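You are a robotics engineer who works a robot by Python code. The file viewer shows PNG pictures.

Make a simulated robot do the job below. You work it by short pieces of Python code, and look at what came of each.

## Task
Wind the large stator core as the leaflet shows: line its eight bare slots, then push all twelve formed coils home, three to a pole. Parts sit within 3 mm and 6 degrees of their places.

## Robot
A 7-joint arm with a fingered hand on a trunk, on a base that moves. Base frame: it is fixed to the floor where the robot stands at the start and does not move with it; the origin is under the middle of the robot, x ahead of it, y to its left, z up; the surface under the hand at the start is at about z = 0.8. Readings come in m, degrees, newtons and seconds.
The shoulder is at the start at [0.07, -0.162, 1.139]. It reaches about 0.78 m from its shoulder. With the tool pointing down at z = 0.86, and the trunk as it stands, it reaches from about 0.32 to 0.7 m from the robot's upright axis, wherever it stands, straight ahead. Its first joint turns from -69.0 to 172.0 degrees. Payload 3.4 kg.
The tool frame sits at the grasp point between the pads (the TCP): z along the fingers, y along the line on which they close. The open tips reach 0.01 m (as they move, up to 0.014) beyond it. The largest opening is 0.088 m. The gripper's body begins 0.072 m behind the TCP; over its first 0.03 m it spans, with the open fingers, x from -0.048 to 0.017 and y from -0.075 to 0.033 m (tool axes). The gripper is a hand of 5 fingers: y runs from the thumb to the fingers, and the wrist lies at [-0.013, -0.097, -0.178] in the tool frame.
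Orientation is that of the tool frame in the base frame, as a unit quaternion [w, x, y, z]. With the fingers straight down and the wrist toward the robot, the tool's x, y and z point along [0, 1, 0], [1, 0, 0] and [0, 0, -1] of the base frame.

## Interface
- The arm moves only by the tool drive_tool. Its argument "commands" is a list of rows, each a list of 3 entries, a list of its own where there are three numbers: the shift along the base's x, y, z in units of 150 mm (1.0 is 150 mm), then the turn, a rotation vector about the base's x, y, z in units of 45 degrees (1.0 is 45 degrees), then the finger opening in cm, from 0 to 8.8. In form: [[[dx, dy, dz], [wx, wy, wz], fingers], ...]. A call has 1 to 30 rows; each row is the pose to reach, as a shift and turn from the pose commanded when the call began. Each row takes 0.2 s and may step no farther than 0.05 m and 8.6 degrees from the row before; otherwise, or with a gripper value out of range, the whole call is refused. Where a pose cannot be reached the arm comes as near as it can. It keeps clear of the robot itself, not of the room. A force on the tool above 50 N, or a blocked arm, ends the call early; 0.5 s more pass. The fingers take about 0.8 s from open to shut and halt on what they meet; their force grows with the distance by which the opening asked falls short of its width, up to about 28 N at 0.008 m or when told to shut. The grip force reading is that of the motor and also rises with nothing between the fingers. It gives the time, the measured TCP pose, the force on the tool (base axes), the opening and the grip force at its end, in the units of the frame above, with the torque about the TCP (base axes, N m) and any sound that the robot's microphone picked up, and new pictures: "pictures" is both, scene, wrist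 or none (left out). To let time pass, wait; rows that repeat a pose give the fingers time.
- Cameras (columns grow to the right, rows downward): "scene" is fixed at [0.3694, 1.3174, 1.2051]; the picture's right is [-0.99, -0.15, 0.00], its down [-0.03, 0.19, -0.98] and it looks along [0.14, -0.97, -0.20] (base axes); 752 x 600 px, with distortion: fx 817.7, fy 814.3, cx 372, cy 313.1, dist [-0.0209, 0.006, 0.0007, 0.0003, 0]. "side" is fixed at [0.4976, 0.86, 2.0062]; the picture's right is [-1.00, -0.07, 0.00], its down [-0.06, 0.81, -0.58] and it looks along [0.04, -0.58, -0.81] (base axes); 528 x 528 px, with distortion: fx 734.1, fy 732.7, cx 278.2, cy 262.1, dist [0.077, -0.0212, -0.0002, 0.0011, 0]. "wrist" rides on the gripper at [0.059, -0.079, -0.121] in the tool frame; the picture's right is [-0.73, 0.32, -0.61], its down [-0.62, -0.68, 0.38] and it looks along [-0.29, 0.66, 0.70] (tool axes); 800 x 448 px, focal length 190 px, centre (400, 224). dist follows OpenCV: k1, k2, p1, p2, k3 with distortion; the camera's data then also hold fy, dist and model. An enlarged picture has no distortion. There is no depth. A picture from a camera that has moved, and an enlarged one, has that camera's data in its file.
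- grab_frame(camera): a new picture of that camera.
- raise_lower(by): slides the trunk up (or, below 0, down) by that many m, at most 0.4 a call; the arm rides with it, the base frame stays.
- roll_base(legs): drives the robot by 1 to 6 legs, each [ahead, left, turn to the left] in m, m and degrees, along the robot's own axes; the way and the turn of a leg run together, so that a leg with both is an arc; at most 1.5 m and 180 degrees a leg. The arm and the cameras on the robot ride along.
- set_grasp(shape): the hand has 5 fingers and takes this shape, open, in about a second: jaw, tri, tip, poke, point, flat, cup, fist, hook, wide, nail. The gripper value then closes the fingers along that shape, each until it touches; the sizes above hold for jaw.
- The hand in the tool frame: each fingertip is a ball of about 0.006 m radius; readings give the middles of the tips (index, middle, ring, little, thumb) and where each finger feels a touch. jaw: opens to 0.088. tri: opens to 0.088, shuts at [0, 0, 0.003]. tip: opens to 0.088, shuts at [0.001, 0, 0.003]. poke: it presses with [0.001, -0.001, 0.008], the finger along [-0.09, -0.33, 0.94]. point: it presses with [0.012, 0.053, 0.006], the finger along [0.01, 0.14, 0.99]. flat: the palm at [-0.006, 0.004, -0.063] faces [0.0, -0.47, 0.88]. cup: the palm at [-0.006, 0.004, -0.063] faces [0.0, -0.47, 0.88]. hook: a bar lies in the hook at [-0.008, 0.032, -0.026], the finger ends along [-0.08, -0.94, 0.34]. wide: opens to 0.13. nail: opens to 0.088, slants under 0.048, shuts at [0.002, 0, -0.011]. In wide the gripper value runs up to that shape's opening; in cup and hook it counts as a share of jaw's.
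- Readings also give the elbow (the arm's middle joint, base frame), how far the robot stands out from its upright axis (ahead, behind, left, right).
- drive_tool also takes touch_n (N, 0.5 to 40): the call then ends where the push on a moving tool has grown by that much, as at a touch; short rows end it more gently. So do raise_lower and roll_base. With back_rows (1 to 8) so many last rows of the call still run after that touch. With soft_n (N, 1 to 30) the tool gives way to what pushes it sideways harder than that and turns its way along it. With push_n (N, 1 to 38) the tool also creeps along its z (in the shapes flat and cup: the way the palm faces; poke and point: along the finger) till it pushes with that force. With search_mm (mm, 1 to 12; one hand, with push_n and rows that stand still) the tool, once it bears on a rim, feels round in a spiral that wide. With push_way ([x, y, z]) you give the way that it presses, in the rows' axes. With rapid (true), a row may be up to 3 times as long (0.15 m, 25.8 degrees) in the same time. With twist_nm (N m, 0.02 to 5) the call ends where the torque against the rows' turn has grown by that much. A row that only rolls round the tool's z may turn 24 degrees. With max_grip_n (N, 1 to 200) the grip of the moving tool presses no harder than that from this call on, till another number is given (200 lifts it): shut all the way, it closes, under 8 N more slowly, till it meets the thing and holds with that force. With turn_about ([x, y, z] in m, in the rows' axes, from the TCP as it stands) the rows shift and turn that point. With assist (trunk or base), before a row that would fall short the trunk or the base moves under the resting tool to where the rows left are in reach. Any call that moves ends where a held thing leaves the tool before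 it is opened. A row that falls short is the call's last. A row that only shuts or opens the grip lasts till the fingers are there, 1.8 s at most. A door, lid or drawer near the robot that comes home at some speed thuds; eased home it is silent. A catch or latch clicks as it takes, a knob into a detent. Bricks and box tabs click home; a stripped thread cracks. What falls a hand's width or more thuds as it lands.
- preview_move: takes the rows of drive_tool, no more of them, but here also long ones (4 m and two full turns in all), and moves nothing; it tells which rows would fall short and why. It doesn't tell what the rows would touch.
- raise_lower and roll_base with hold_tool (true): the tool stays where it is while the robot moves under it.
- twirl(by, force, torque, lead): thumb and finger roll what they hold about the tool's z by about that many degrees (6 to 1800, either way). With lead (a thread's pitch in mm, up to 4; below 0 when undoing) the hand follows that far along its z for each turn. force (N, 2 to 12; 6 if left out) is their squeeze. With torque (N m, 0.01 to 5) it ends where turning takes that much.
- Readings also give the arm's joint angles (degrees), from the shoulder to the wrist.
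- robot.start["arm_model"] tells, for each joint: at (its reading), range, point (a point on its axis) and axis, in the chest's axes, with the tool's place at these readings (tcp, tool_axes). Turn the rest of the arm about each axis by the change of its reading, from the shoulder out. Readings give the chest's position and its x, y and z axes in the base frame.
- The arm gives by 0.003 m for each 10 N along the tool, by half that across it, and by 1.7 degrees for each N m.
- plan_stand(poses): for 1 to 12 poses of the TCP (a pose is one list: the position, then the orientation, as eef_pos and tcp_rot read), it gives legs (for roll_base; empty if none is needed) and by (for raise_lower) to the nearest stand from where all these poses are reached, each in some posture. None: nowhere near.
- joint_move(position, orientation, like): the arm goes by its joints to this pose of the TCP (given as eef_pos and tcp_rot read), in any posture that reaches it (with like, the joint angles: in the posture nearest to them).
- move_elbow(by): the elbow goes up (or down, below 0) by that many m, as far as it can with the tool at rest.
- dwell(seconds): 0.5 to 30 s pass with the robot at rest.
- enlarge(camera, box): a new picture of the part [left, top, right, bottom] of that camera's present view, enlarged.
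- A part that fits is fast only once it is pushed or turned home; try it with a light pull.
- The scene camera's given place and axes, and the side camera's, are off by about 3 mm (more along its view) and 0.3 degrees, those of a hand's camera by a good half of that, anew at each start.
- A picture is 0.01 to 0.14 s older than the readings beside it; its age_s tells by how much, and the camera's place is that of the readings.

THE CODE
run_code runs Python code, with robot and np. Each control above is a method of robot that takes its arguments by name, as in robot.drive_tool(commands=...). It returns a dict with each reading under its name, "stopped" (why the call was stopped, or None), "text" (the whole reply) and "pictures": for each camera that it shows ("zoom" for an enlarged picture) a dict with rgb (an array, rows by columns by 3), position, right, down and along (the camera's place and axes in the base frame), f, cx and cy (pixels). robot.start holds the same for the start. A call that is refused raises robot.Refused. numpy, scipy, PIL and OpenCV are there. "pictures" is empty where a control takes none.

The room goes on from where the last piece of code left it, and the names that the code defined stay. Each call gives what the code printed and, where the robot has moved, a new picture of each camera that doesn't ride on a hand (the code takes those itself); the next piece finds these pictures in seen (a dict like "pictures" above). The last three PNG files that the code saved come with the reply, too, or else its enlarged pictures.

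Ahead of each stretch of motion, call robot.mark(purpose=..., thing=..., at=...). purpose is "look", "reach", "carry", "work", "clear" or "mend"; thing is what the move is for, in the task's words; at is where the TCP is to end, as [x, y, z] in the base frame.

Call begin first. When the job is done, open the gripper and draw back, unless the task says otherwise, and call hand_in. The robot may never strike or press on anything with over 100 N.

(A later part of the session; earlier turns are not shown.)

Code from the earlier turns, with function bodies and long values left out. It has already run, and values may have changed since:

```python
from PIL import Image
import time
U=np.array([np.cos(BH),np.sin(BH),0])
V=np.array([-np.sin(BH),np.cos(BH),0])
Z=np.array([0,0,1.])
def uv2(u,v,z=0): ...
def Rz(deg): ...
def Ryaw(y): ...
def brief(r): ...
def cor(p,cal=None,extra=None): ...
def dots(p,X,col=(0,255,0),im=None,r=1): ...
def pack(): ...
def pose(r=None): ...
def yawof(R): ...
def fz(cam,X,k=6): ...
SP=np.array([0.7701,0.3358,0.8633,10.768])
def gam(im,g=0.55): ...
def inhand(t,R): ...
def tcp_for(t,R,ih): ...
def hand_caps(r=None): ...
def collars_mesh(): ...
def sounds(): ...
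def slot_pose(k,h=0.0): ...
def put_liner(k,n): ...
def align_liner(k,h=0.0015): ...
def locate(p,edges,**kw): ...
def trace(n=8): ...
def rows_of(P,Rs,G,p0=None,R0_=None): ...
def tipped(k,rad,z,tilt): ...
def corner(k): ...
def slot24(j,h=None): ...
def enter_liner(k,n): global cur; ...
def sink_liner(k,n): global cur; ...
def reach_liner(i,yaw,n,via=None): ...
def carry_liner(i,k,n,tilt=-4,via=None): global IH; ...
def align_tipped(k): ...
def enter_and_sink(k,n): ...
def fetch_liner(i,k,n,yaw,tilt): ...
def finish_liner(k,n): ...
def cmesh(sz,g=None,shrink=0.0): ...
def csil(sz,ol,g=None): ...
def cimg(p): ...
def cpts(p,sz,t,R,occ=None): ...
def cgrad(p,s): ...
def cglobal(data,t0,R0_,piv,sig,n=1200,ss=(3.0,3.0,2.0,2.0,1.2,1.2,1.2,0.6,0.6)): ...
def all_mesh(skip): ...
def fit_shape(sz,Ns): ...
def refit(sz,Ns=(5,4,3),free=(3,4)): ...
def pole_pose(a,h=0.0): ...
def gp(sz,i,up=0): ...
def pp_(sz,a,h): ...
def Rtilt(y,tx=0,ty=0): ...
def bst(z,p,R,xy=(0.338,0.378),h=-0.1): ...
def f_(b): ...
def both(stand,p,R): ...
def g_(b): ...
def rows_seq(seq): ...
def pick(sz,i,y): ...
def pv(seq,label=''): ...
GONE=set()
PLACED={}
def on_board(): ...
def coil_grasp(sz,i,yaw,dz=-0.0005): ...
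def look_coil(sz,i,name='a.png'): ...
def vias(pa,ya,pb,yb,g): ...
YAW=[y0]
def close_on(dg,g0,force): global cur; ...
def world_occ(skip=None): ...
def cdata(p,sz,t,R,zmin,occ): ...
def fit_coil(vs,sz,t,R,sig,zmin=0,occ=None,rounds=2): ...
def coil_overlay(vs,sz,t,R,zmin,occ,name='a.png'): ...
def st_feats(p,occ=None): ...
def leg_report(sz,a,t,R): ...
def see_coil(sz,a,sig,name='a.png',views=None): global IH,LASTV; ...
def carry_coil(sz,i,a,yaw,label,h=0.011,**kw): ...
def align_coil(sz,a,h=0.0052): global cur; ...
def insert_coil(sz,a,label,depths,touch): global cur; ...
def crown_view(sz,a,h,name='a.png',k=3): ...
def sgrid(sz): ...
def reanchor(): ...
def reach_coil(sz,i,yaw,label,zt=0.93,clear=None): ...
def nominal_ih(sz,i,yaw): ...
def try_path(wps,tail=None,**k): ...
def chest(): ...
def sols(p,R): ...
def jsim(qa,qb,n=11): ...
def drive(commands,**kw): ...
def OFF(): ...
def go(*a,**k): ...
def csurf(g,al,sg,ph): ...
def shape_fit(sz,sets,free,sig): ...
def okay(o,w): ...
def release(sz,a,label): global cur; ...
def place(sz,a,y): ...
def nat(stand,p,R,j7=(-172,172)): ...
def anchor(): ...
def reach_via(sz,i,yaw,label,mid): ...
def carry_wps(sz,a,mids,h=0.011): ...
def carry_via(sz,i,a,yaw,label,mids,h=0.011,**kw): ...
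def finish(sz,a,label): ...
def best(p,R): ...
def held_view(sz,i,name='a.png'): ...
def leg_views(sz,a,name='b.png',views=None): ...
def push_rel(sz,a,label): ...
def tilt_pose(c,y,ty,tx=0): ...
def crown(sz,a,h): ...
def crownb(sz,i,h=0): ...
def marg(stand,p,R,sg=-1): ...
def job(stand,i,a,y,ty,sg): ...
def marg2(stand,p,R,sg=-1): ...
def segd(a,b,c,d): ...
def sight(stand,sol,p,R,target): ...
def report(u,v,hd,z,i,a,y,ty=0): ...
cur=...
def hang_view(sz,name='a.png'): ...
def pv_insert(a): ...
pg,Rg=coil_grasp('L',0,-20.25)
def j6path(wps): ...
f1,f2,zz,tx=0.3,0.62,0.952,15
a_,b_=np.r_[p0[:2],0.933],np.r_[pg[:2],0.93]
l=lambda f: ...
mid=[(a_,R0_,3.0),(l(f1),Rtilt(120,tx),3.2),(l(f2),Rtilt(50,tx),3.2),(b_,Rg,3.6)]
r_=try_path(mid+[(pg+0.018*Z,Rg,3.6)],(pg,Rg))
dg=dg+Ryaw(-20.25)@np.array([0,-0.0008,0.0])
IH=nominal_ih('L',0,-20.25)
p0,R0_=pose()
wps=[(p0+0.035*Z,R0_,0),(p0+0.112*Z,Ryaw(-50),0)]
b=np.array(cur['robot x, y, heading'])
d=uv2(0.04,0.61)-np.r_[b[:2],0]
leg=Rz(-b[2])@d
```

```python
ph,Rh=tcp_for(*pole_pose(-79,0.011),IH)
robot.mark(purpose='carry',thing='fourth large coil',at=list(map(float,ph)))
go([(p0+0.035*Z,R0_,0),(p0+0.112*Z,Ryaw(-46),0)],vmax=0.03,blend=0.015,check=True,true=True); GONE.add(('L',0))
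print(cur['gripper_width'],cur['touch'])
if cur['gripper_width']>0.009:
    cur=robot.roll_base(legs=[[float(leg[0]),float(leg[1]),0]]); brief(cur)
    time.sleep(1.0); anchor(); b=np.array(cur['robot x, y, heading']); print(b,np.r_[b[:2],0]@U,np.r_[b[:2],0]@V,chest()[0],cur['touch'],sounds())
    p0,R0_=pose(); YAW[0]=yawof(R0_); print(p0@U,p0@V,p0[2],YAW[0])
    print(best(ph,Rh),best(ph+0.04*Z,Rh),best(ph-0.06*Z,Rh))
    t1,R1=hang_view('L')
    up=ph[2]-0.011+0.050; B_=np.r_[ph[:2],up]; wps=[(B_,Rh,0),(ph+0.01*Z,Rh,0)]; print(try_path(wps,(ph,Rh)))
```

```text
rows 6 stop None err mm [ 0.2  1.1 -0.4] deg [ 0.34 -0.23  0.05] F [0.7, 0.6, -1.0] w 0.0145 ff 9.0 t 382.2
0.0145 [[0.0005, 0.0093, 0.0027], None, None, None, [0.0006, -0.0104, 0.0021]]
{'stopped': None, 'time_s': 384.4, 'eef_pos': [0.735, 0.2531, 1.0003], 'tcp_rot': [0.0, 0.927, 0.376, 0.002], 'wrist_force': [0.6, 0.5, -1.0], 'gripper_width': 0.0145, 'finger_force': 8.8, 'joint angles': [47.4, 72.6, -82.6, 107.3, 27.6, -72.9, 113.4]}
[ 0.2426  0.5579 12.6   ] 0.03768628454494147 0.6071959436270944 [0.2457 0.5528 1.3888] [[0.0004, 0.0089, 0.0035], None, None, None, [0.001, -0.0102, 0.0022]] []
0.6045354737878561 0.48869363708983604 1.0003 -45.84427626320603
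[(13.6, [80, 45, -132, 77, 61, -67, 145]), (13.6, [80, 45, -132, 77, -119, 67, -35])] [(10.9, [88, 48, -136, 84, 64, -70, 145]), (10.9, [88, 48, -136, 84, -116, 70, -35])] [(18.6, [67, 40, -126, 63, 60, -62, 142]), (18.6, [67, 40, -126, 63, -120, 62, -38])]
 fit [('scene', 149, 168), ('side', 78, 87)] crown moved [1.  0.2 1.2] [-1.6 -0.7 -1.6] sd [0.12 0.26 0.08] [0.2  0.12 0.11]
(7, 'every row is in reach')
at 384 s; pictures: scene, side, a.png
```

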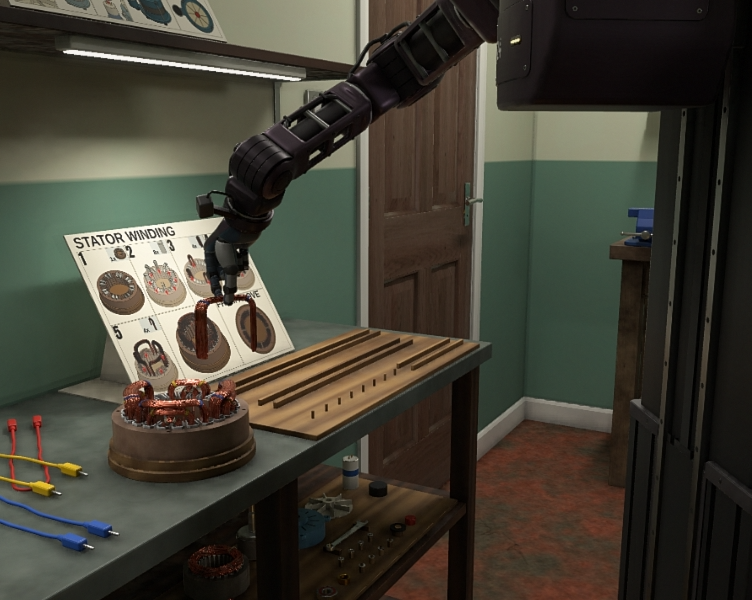

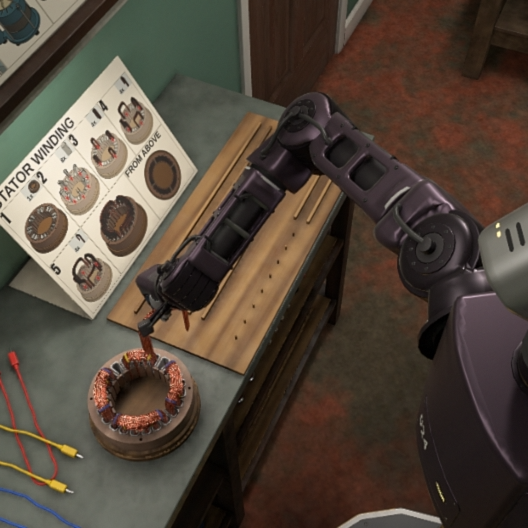

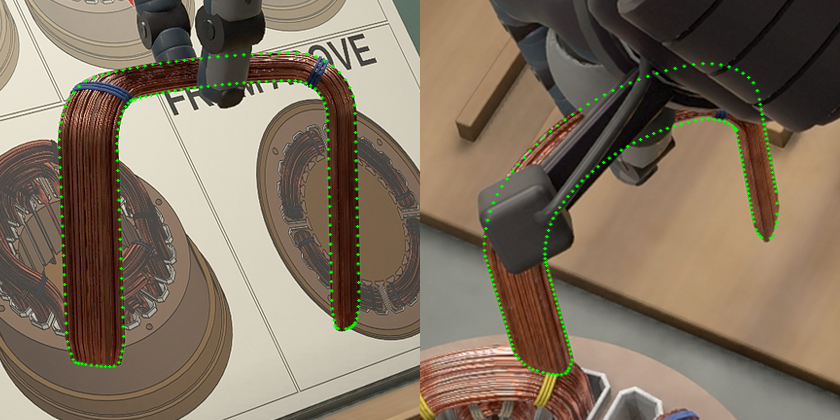

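```python
IH=inhand(t1,R1); ph,Rh=tcp_for(*pole_pose(-79,0.011),IH); B_=np.r_[ph[:2],ph[2]+0.040]
robot.mark(purpose='carry',thing='fourth large coil',at=list(map(float,ph)))
go([(B_,Rh,0),(ph+0.01*Z,Rh,0)],tail=(ph,Rh,0,3),vmax=0.026,blend=0.012,check=True,hold=1,true=True); time.sleep(0.6); YAW[0]=-79.2
print(cur['joint angles'],cur['touch'])
o,w=see_coil('L',-79,np.r_[[1.5e-3]*3,0.02,0.02,0.04])
```

```text
rows 11 stop None err mm [ 3.  -0.7  0.9] deg [-0.1  -0.09  0.21] F [1.0, 0.3, -1.4] w 0.0144 ff 9.3 t 386.8
[69.9, 50.8, -113.2, 78.4, 52.2, -73.0, 138.7] [[0.0007, 0.0087, 0.0035], None, None, None, [0.0011, -0.0096, 0.0017]]
 wrist [ 0.54  0.68  1.09  0.51 -0.11  0.14] 0.13 0.88 128 in tool [  57.   -80.5 -121.7]
  scene [-0.05  0.02] 0.12 0.71
  side [0.03 0.09] 0.1 0.85
 fit [('wrist', 110, 129), ('scene', 141, 163), ('side', 88, 106)] crown moved [-1.6 -0.4 -1.7] [ 0.8 -0.4  0.6] sd [0.05 0.09 0.05] [0.1  0.06 0.08]
 legs (radial,across,z) mm [[-0.26, 2.12, 9.96], [1.11, 1.45, 10.83]] | about radial 0.64, across 0.62, turn 0.81
at 387 s; pictures: scene, side, a.png
```

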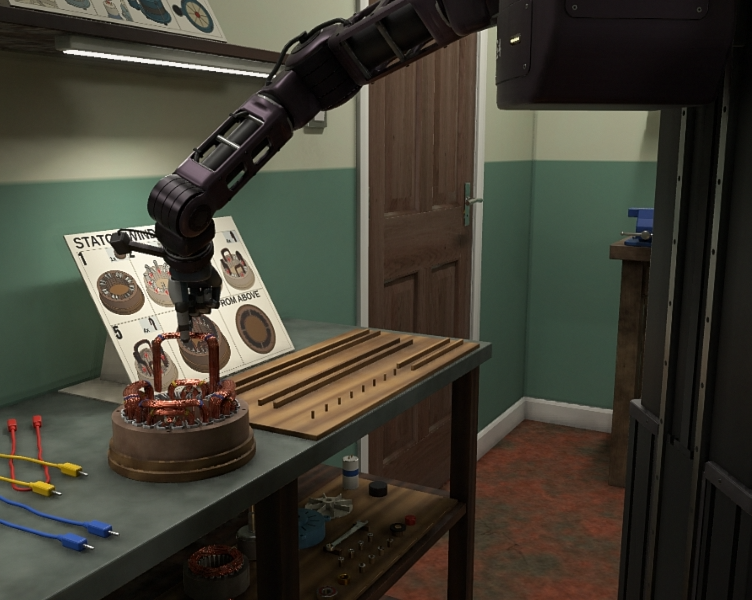

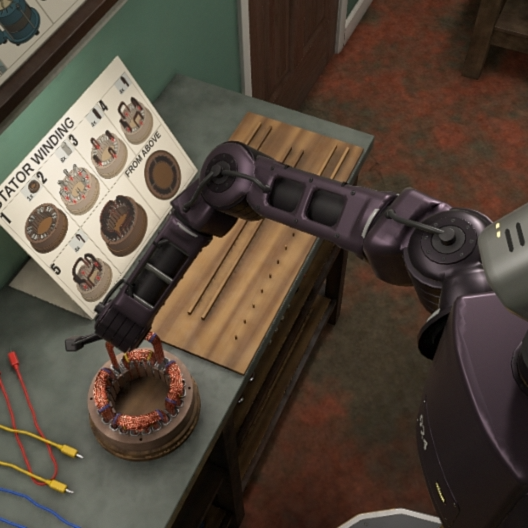

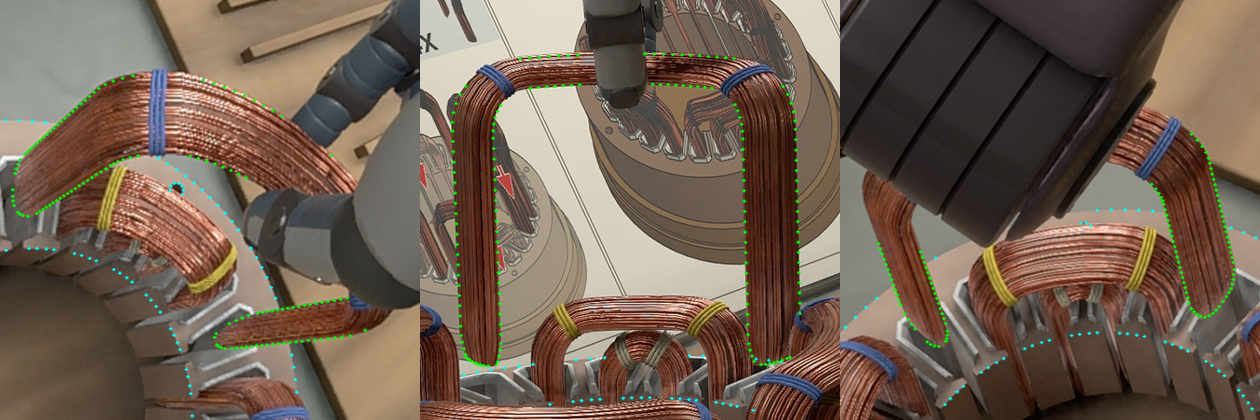

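```python
if pv_insert(-79): finish('L',-79,'fourth large coil')
```

```text
every row is in reach (15.1, [79, 46, -131, 77, 61, -66, 144]) (19.8, [67, 41, -126, 64, 59, -61, 142])
align F [0.4, 1.0, -0.6] None 0.0144 387.8 [69.1, 49.6, -113.1, 77.1, 52.7, -73.9, 138.9]
 wrist [ 1.66  0.36  0.09 -0.27 -0.27  0.74] 0.1 0.88 120 in tool [  56.6  -80.5 -123.2]
  scene [0.05 0.08] 0.1 0.8
  side [0.02 0.09] 0.07 0.78
 fit [('wrist', 116, 130), ('scene', 130, 151), ('side', 88, 96)] crown moved [-0.2 -0.1  1.6] [-0.  -0.2  0. ] sd [0.05 0.09 0.05] [0.1  0.06 0.08]
 legs (radial,across,z) mm [[-0.42, -0.77, 5.41], [-0.89, 0.24, 5.4]] | about radial -0.01, across 0.04, turn 0.04
insert: legs at about -47.3 F [0.0, -0.7, 0.9] | None w 0.0144 t 391.2 []
h -0.04730356371000366
open [0.3, -0.6, 0.1] 0.0286 [] None
 wrist [ 1.06 -0.11  0.77 -0.13 -0.39  0.19] 0.06 0.84 25 in tool [  57.2  -80.  -122.6]
  scene [0.04 0.05] 0.12 0.84
  side [-0.02  0.06] 0.09 0.82
at 393 s; pictures: scene, side, a.png, b.png
```

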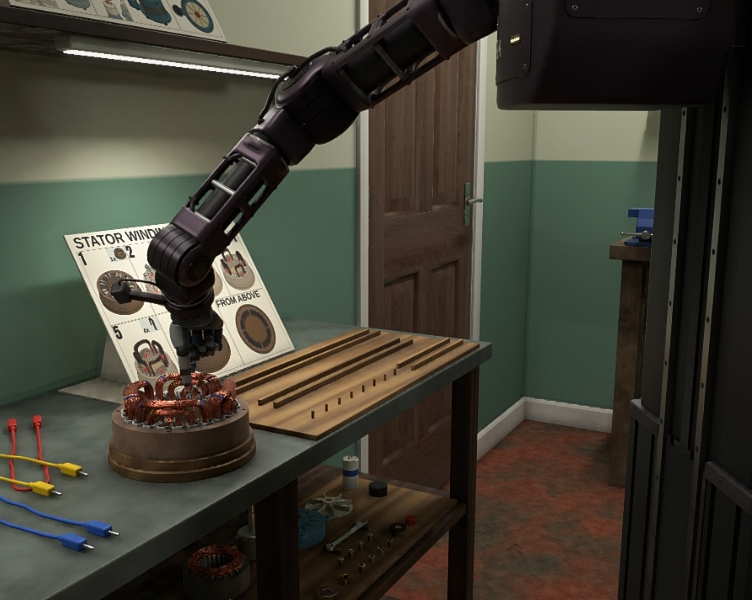

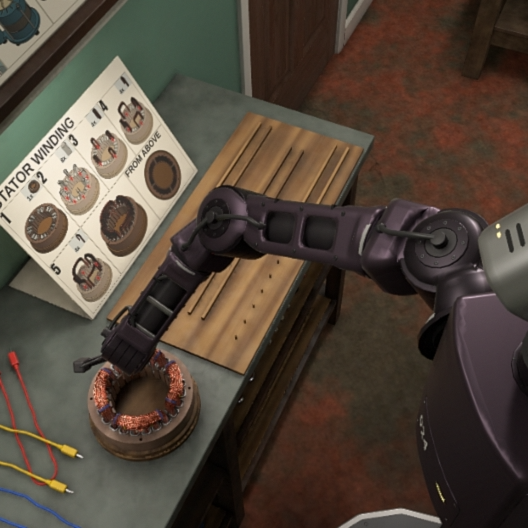

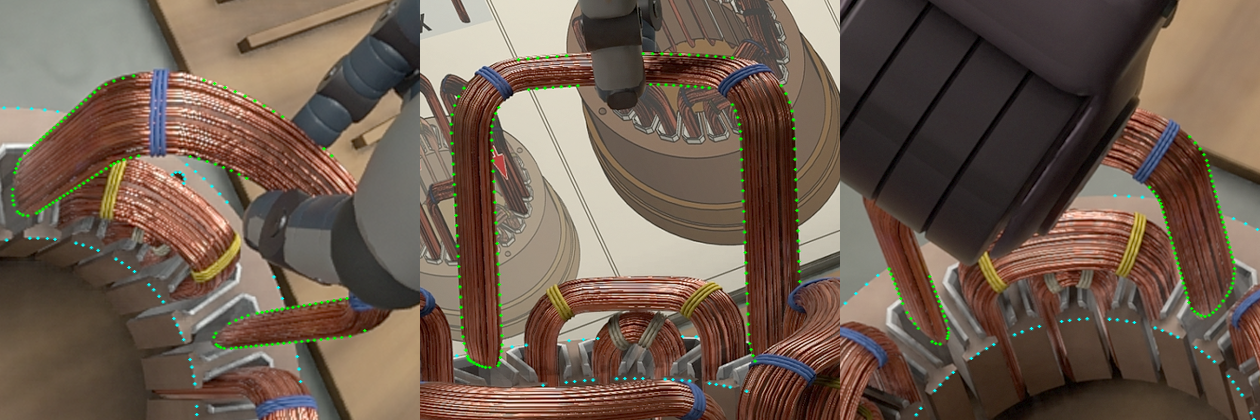

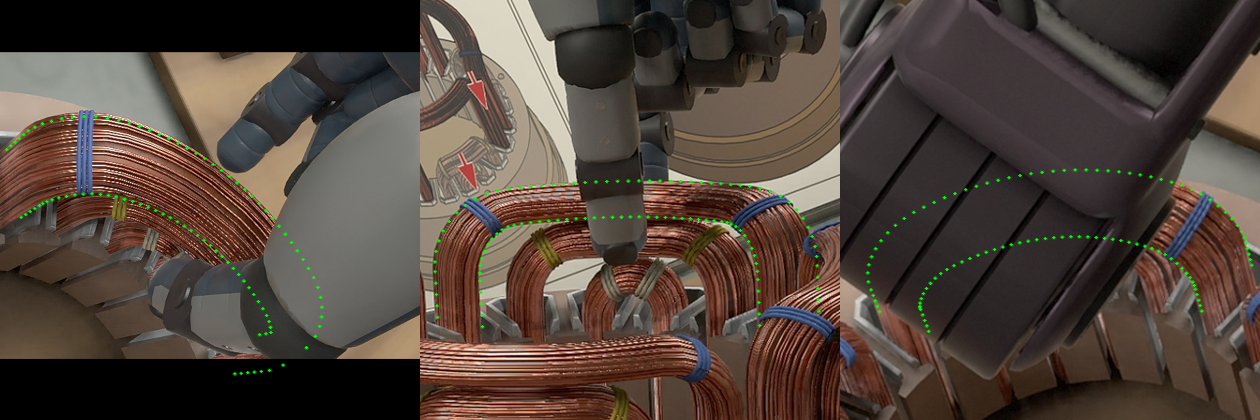

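```python
p0,R0_=pose(); pe=uv2(0.58,0.36,1.03)
wps=[(p0+0.05*Z,R0_,3.0),(pe,Ryaw(-45),6.0)]; r_=try_path(wps); print(r_,j6path(wps))
if r_[1].startswith('every'):
    robot.mark(purpose='clear',thing='wound stator',at=list(map(float,pe)))
    go(wps,blend=0.025,check=True,true=True); time.sleep(0.6); brief(cur); print(sounds())
    c=SP[:3]+0.01*Z; a=cor(fz('scene',c,4)); b=cor(fz('side',c,4))
    Image.fromarray(gam(a['rgb'],0.7)).resize((1128,900),Image.LANCZOS).save('a.png'); Image.fromarray(gam(b['rgb'],0.7)).resize((1056,1056),Image.LANCZOS).save('b.png')
```

```text
(8, 'every row is in reach') [(-78, 57, -66), (-61, 38, -65), (-45, 26, -53)]
rows 7 stop None err mm [-1.3 -0.2  0.7] deg [ 0.09 -0.21  0.03] F [0.0, 0.4, 0.5] w 0.06 ff 0.1 t 394.7
{'stopped': None, 'time_s': 394.7, 'eef_pos': [0.6667, 0.1403, 1.0307], 'tcp_rot': [0.0, 0.924, 0.383, 0.002], 'wrist_force': [0.0, 0.4, 0.5], 'gripper_width': 0.06, 'finger_force': 0.1, 'joint angles': [75.2, 95.4, -116.3, 112.5, 26.6, -55.0, 108.8]}
[]
at 395 s; pictures: scene, side, a.png, b.png
```

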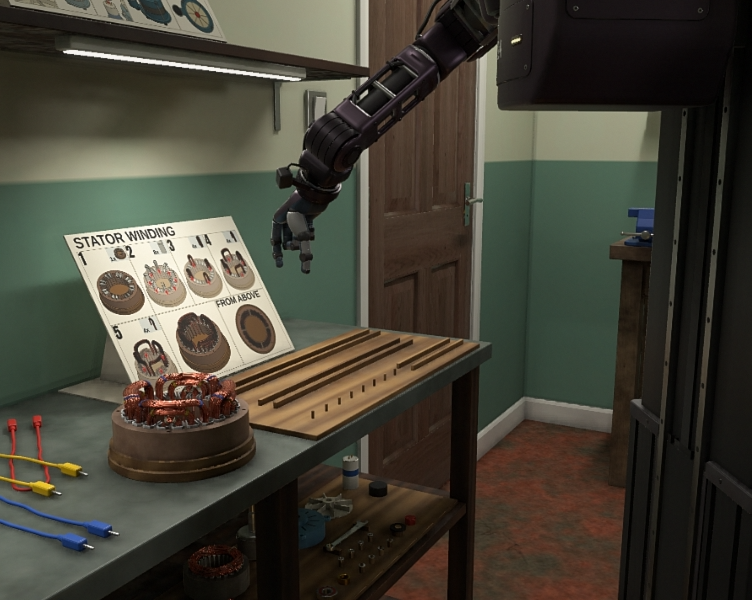

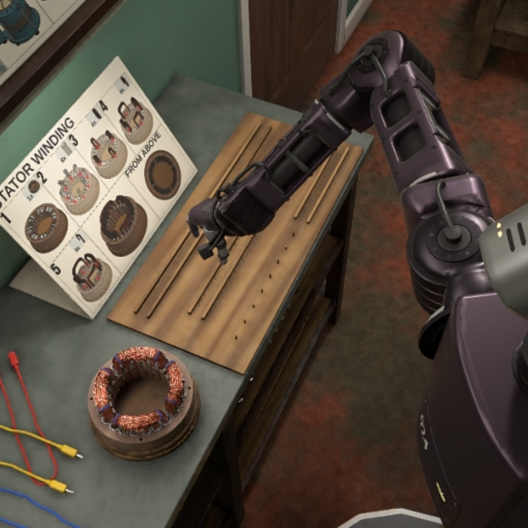

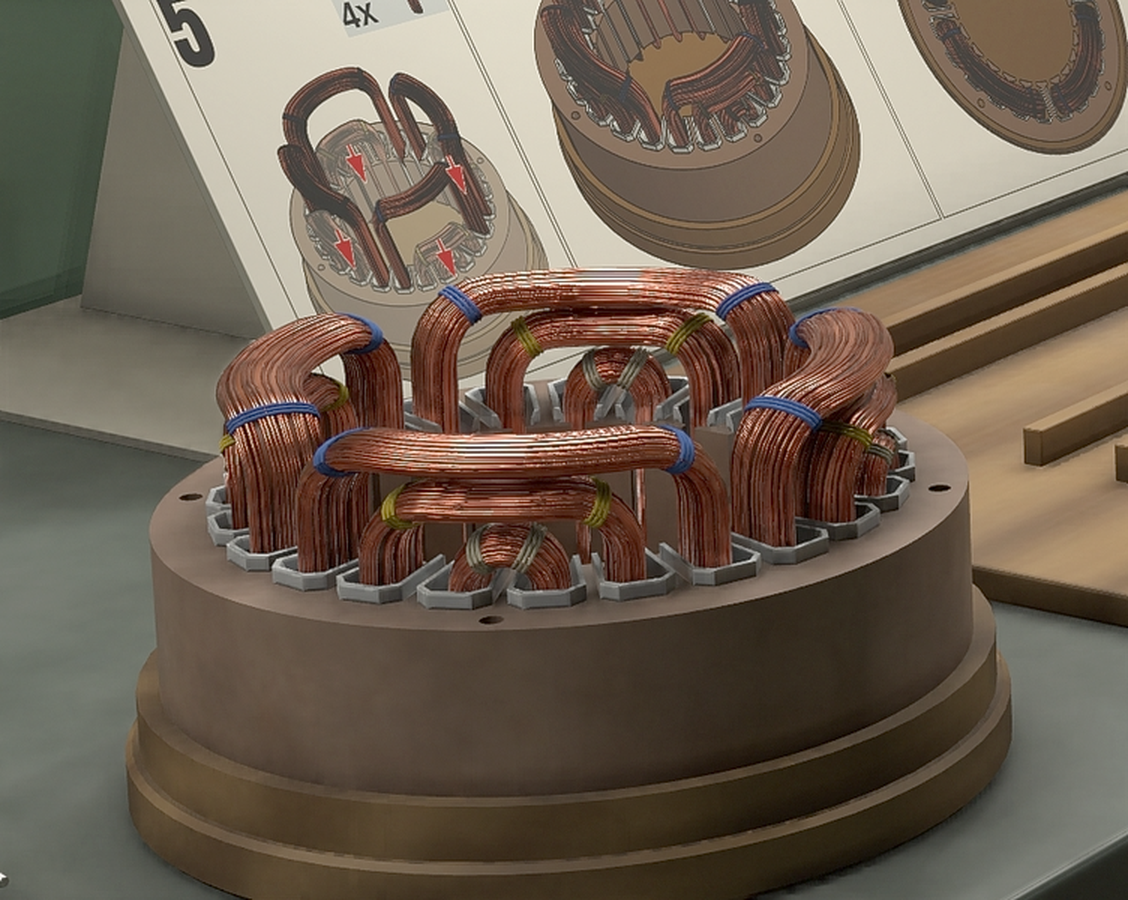

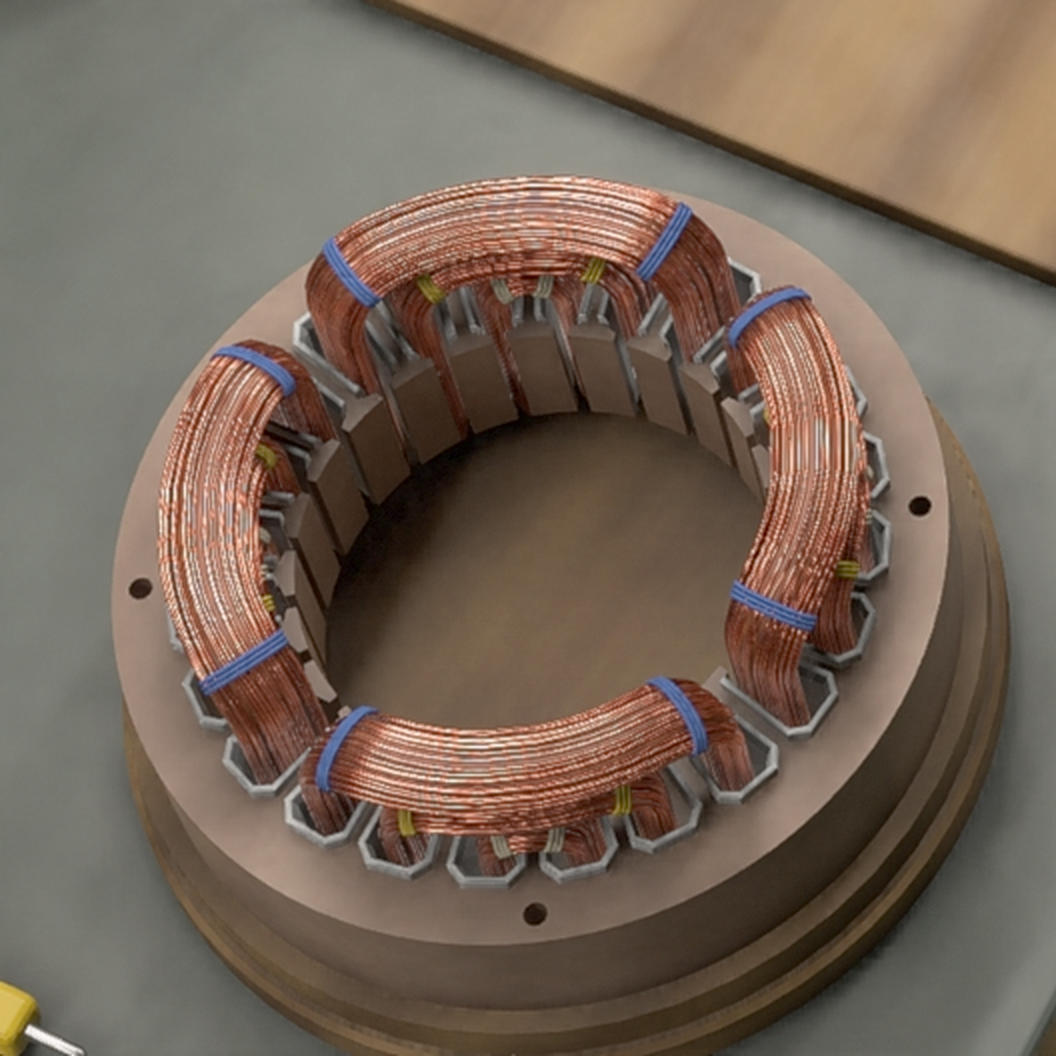

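```python
c=SP[:3]+0.012*Z; views=[fz('scene',c,5),fz('side',c,4.5)]
vs=[cor(p) for p in views]
for p in vs: p['caps']=hand_caps()
allm={k:cmesh(k[0])@v[1].T+v[0] for k,v in PLACED.items()}; print(len(PLACED),sorted(PLACED,key=str))
ims=[gam(p['rgb'],0.7) for p in vs]
for (sz,a),(ts,Rs) in PLACED.items():
    occ=np.vstack([collars_mesh()]+[m for k,m in allm.items() if k!=(sz,a)])
    try:
        n=[len(cdata(p,sz,ts,Rs,SP[2]+0.0035,occ)[0]) for p in vs]; print(sz,a,'points',n)
        use=[p for p,k in zip(vs,n) if k>=6]
        if sum(n)>=20:
            t,R=fit_coil(use,sz,ts,Rs,np.r_[[1e-3]*3,0.01,0.01,0.01],SP[2]+0.0035,occ,rounds=1)
        for j,p in enumerate(vs):
            Xl=cdata(p,sz,ts,Rs,SP[2]+0.0035,occ)[0]
            if len(Xl): ims[j]=dots(p,Xl@Rs.T+ts,im=ims[j])
    except Exception as e: print(sz,a,'ERR',repr(e))
Image.fromarray(ims[0]).resize((1316,1050),Image.LANCZOS).save('a.png'); Image.fromarray(ims[1]).resize((1056,1056),Image.LANCZOS).save('b.png')
```

```text
12 [('L', -79), ('L', 101), ('L', 11), ('L', 191), ('m', -79), ('m', 101), ('m', 11), ('m', 191), ('s', -79), ('s', 101), ('s', 11), ('s', 191)]
s -79 points [14, 4]
s 191 points [4, 4]
s 11 points [0, 3]
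s 101 points [11, 4]
m -79 points [56, 30]
 fit [('scene', 40, 56), ('side', 17, 30)] crown moved [ 0.7  0.1 -0.2] [-0.6 -0.2  0.8] sd [0.17 0.21 0.12] [0.54 0.43 0.36]
m 191 points [14, 27]
 fit [('scene', 7, 14), ('side', 20, 25)] crown moved [ 0.1 -1.  -0.9] [ 0.3 -0.2 -0.7] sd [0.21 0.74 0.36] [0.56 0.5  0.3 ]
m 11 points [16, 14]
 fit [('scene', 7, 14), ('side', 7, 11)] crown moved [-1.1 -0.5 -1.6] [-0.1 -0.2 -0.6] sd [0.35 0.61 0.76] [0.56 0.54 0.29]
m 101 points [51, 20]
 fit [('scene', 36, 55), ('side', 14, 20)] crown moved [ 0.7  0.8 -0.5] [ 0.7 -0.3 -0.1] sd [0.15 0.17 0.1 ] [0.5  0.39 0.39]
L 11 points [70, 74]
 fit [('scene', 49, 71), ('side', 48, 74)] crown moved [ 0.5 -0.4 -0.4] [-0.6  0.3  0. ] sd [0.12 0.24 0.13] [0.27 0.3  0.1 ]
L 101 points [81, 63]
 fit [('scene', 52, 80), ('side', 32, 63)] crown moved [ 0.1  0.2 -0.6] [ 0.1 -0.  -0.3] sd [0.12 0.12 0.08] [0.41 0.21 0.23]
L 191 points [39, 61]
 fit [('scene', 25, 40), ('side', 44, 64)] crown moved [-0.1  0.1  0.9] [ 0.3 -1.1 -1.3] sd [0.11 0.27 0.22] [0.42 0.32 0.12]
L -79 points [77, 84]
 fit [('scene', 60, 78), ('side', 57, 84)] crown moved [ 1.1 -1.2 -0.5] [0.1 0.5 0.1] sd [0.1  0.12 0.08] [0.4  0.2  0.21]
at 395 s; pictures: a.png, b.png
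```

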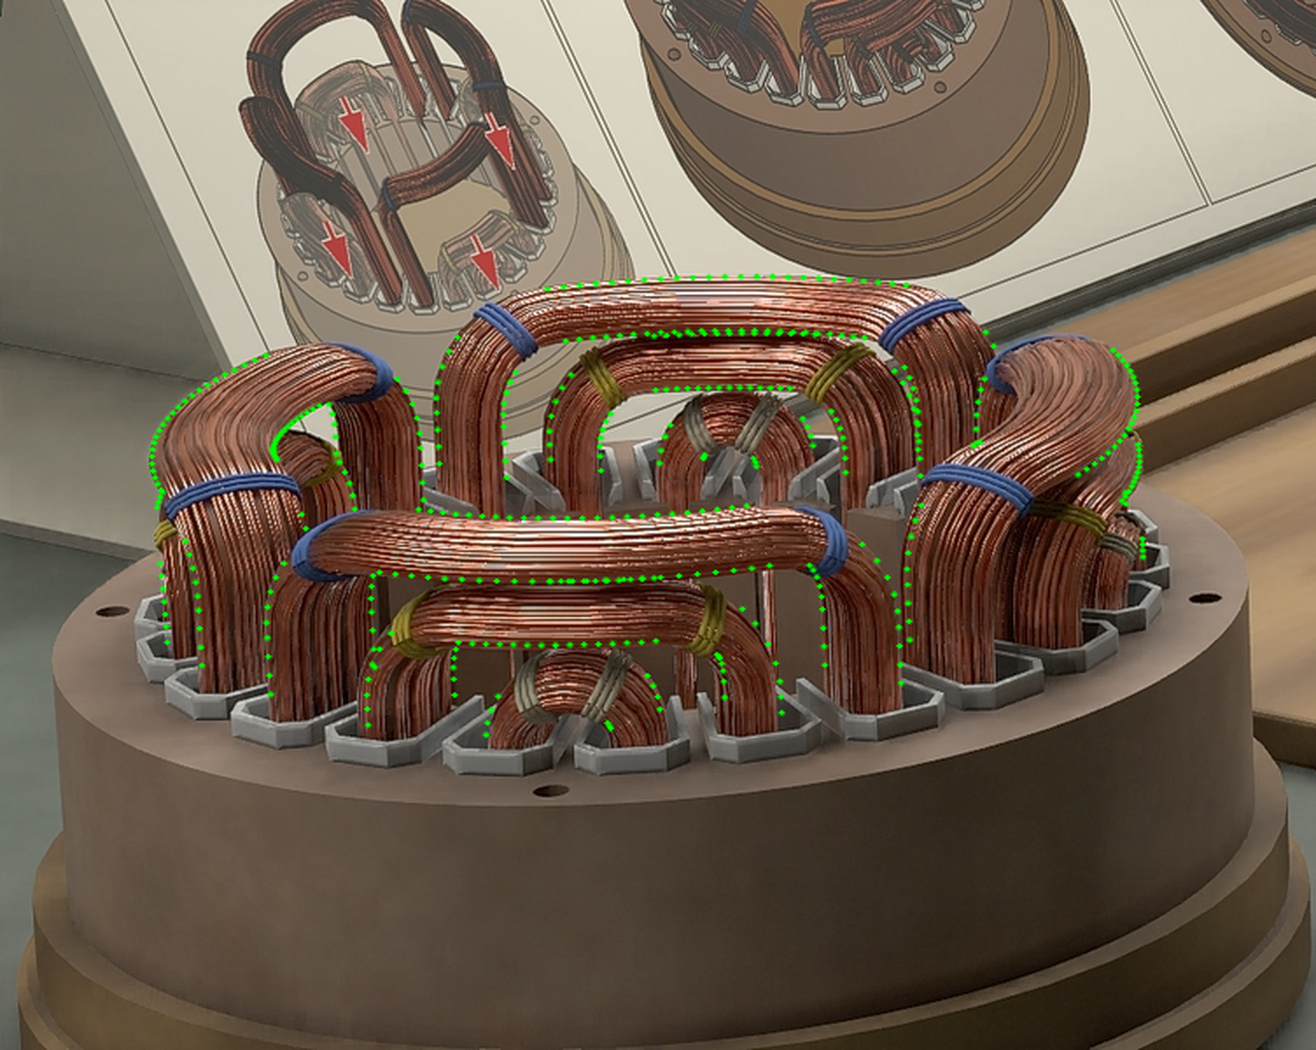

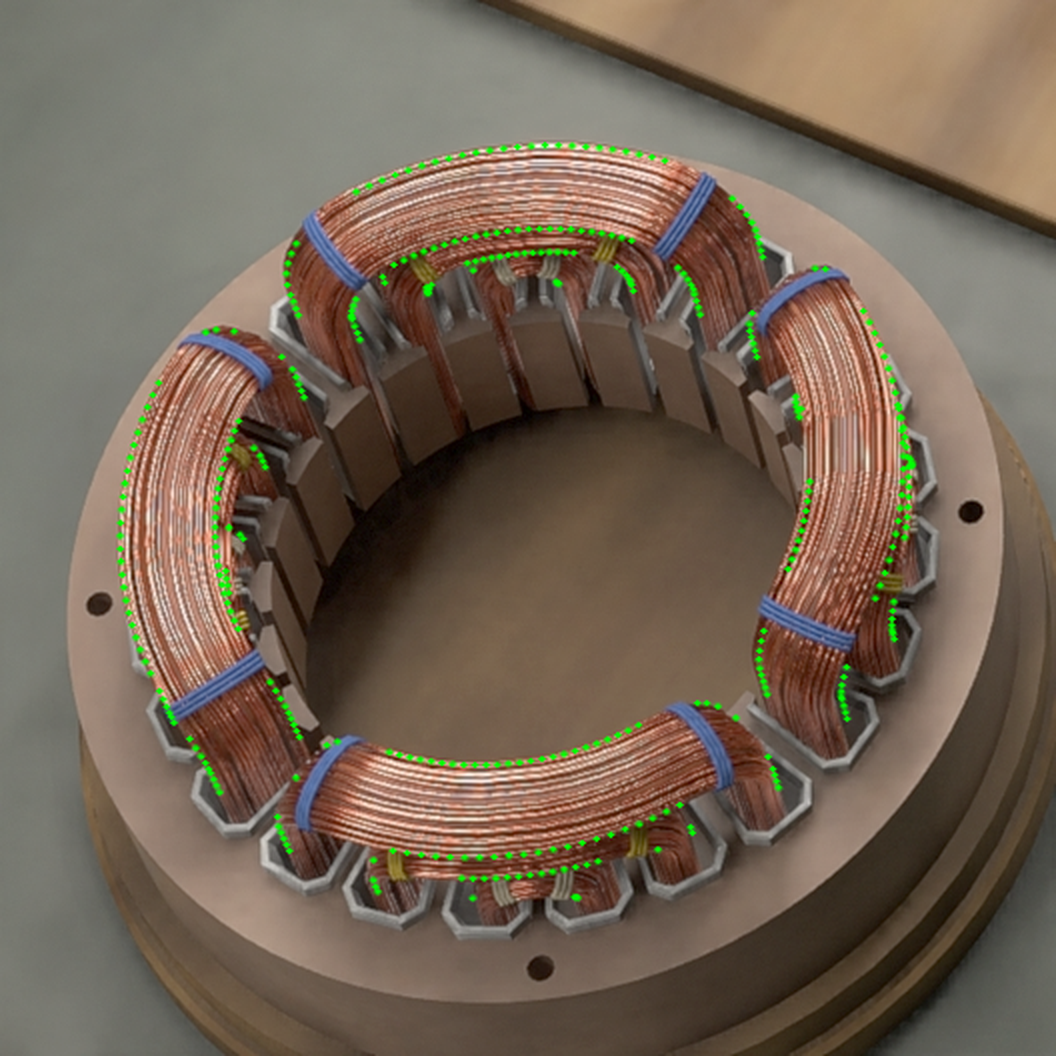

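```python
p=robot.enlarge(camera='side',box=[0,50,200,325])['pictures']['zoom']; Image.fromarray(gam(p['rgb'],0.8)).resize((p['rgb'].shape[1]*2,p['rgb'].shape[0]*2),Image.LANCZOS).save('a.png')
p=robot.enlarge(camera='scene',box=[55,205,305,405])['pictures']['zoom']; Image.fromarray(gam(p['rgb'],0.8)).resize((1253,1000),Image.LANCZOS).save('b.png')
```

```text
at 395 s; pictures: a.png, b.png
```

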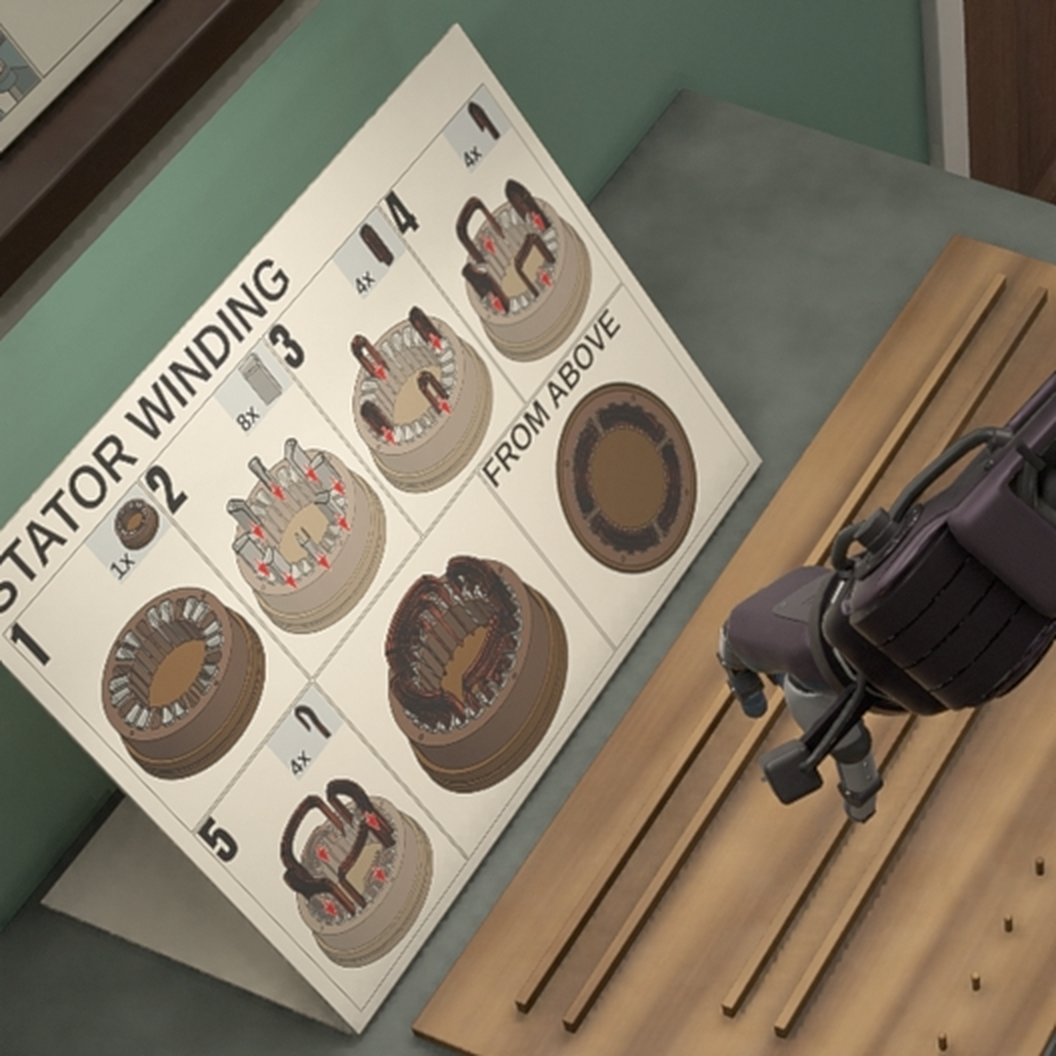

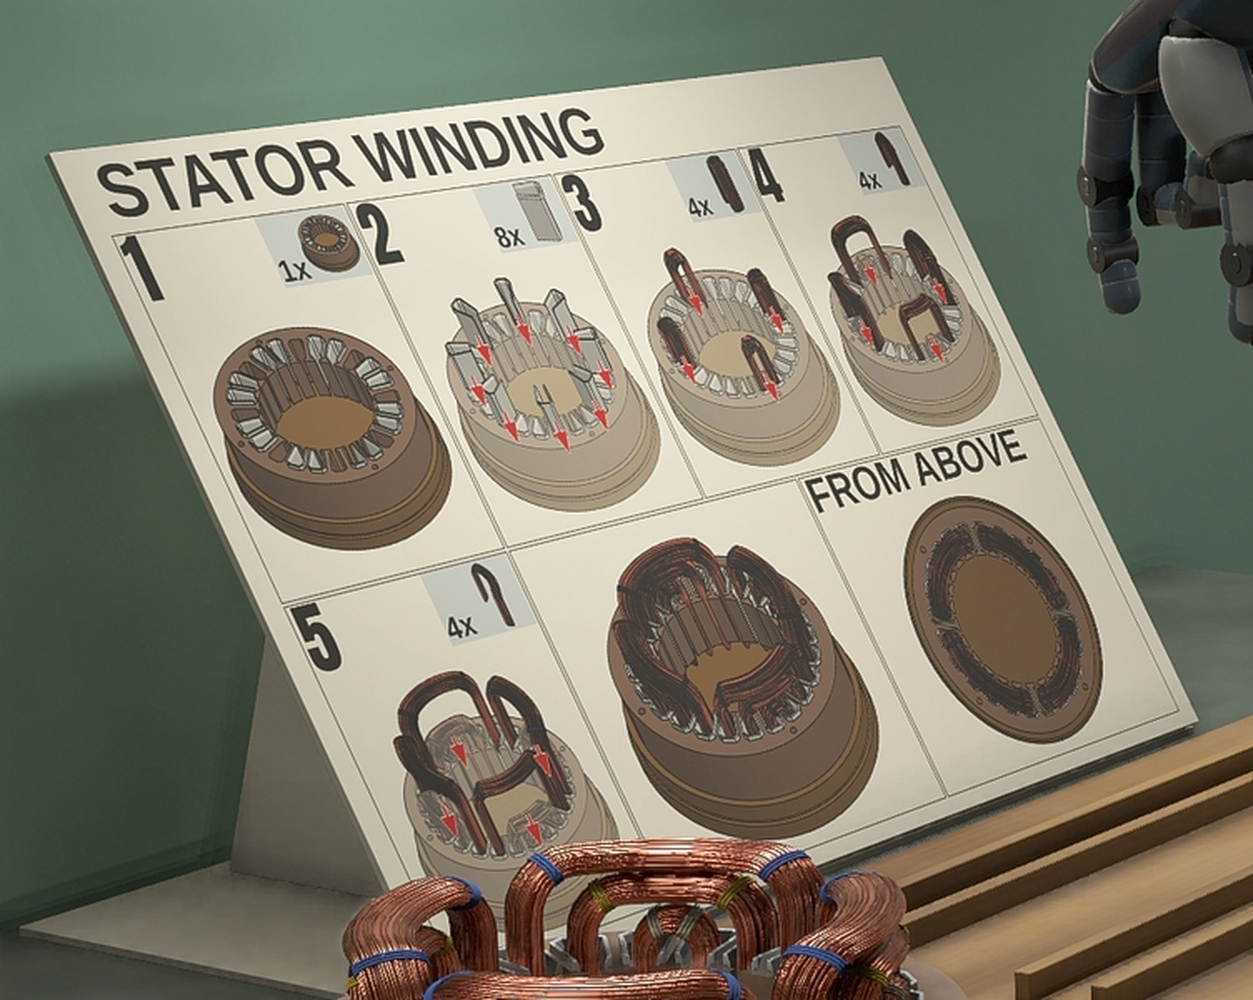

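Request:
hand_in()

```text
Handed in.
```

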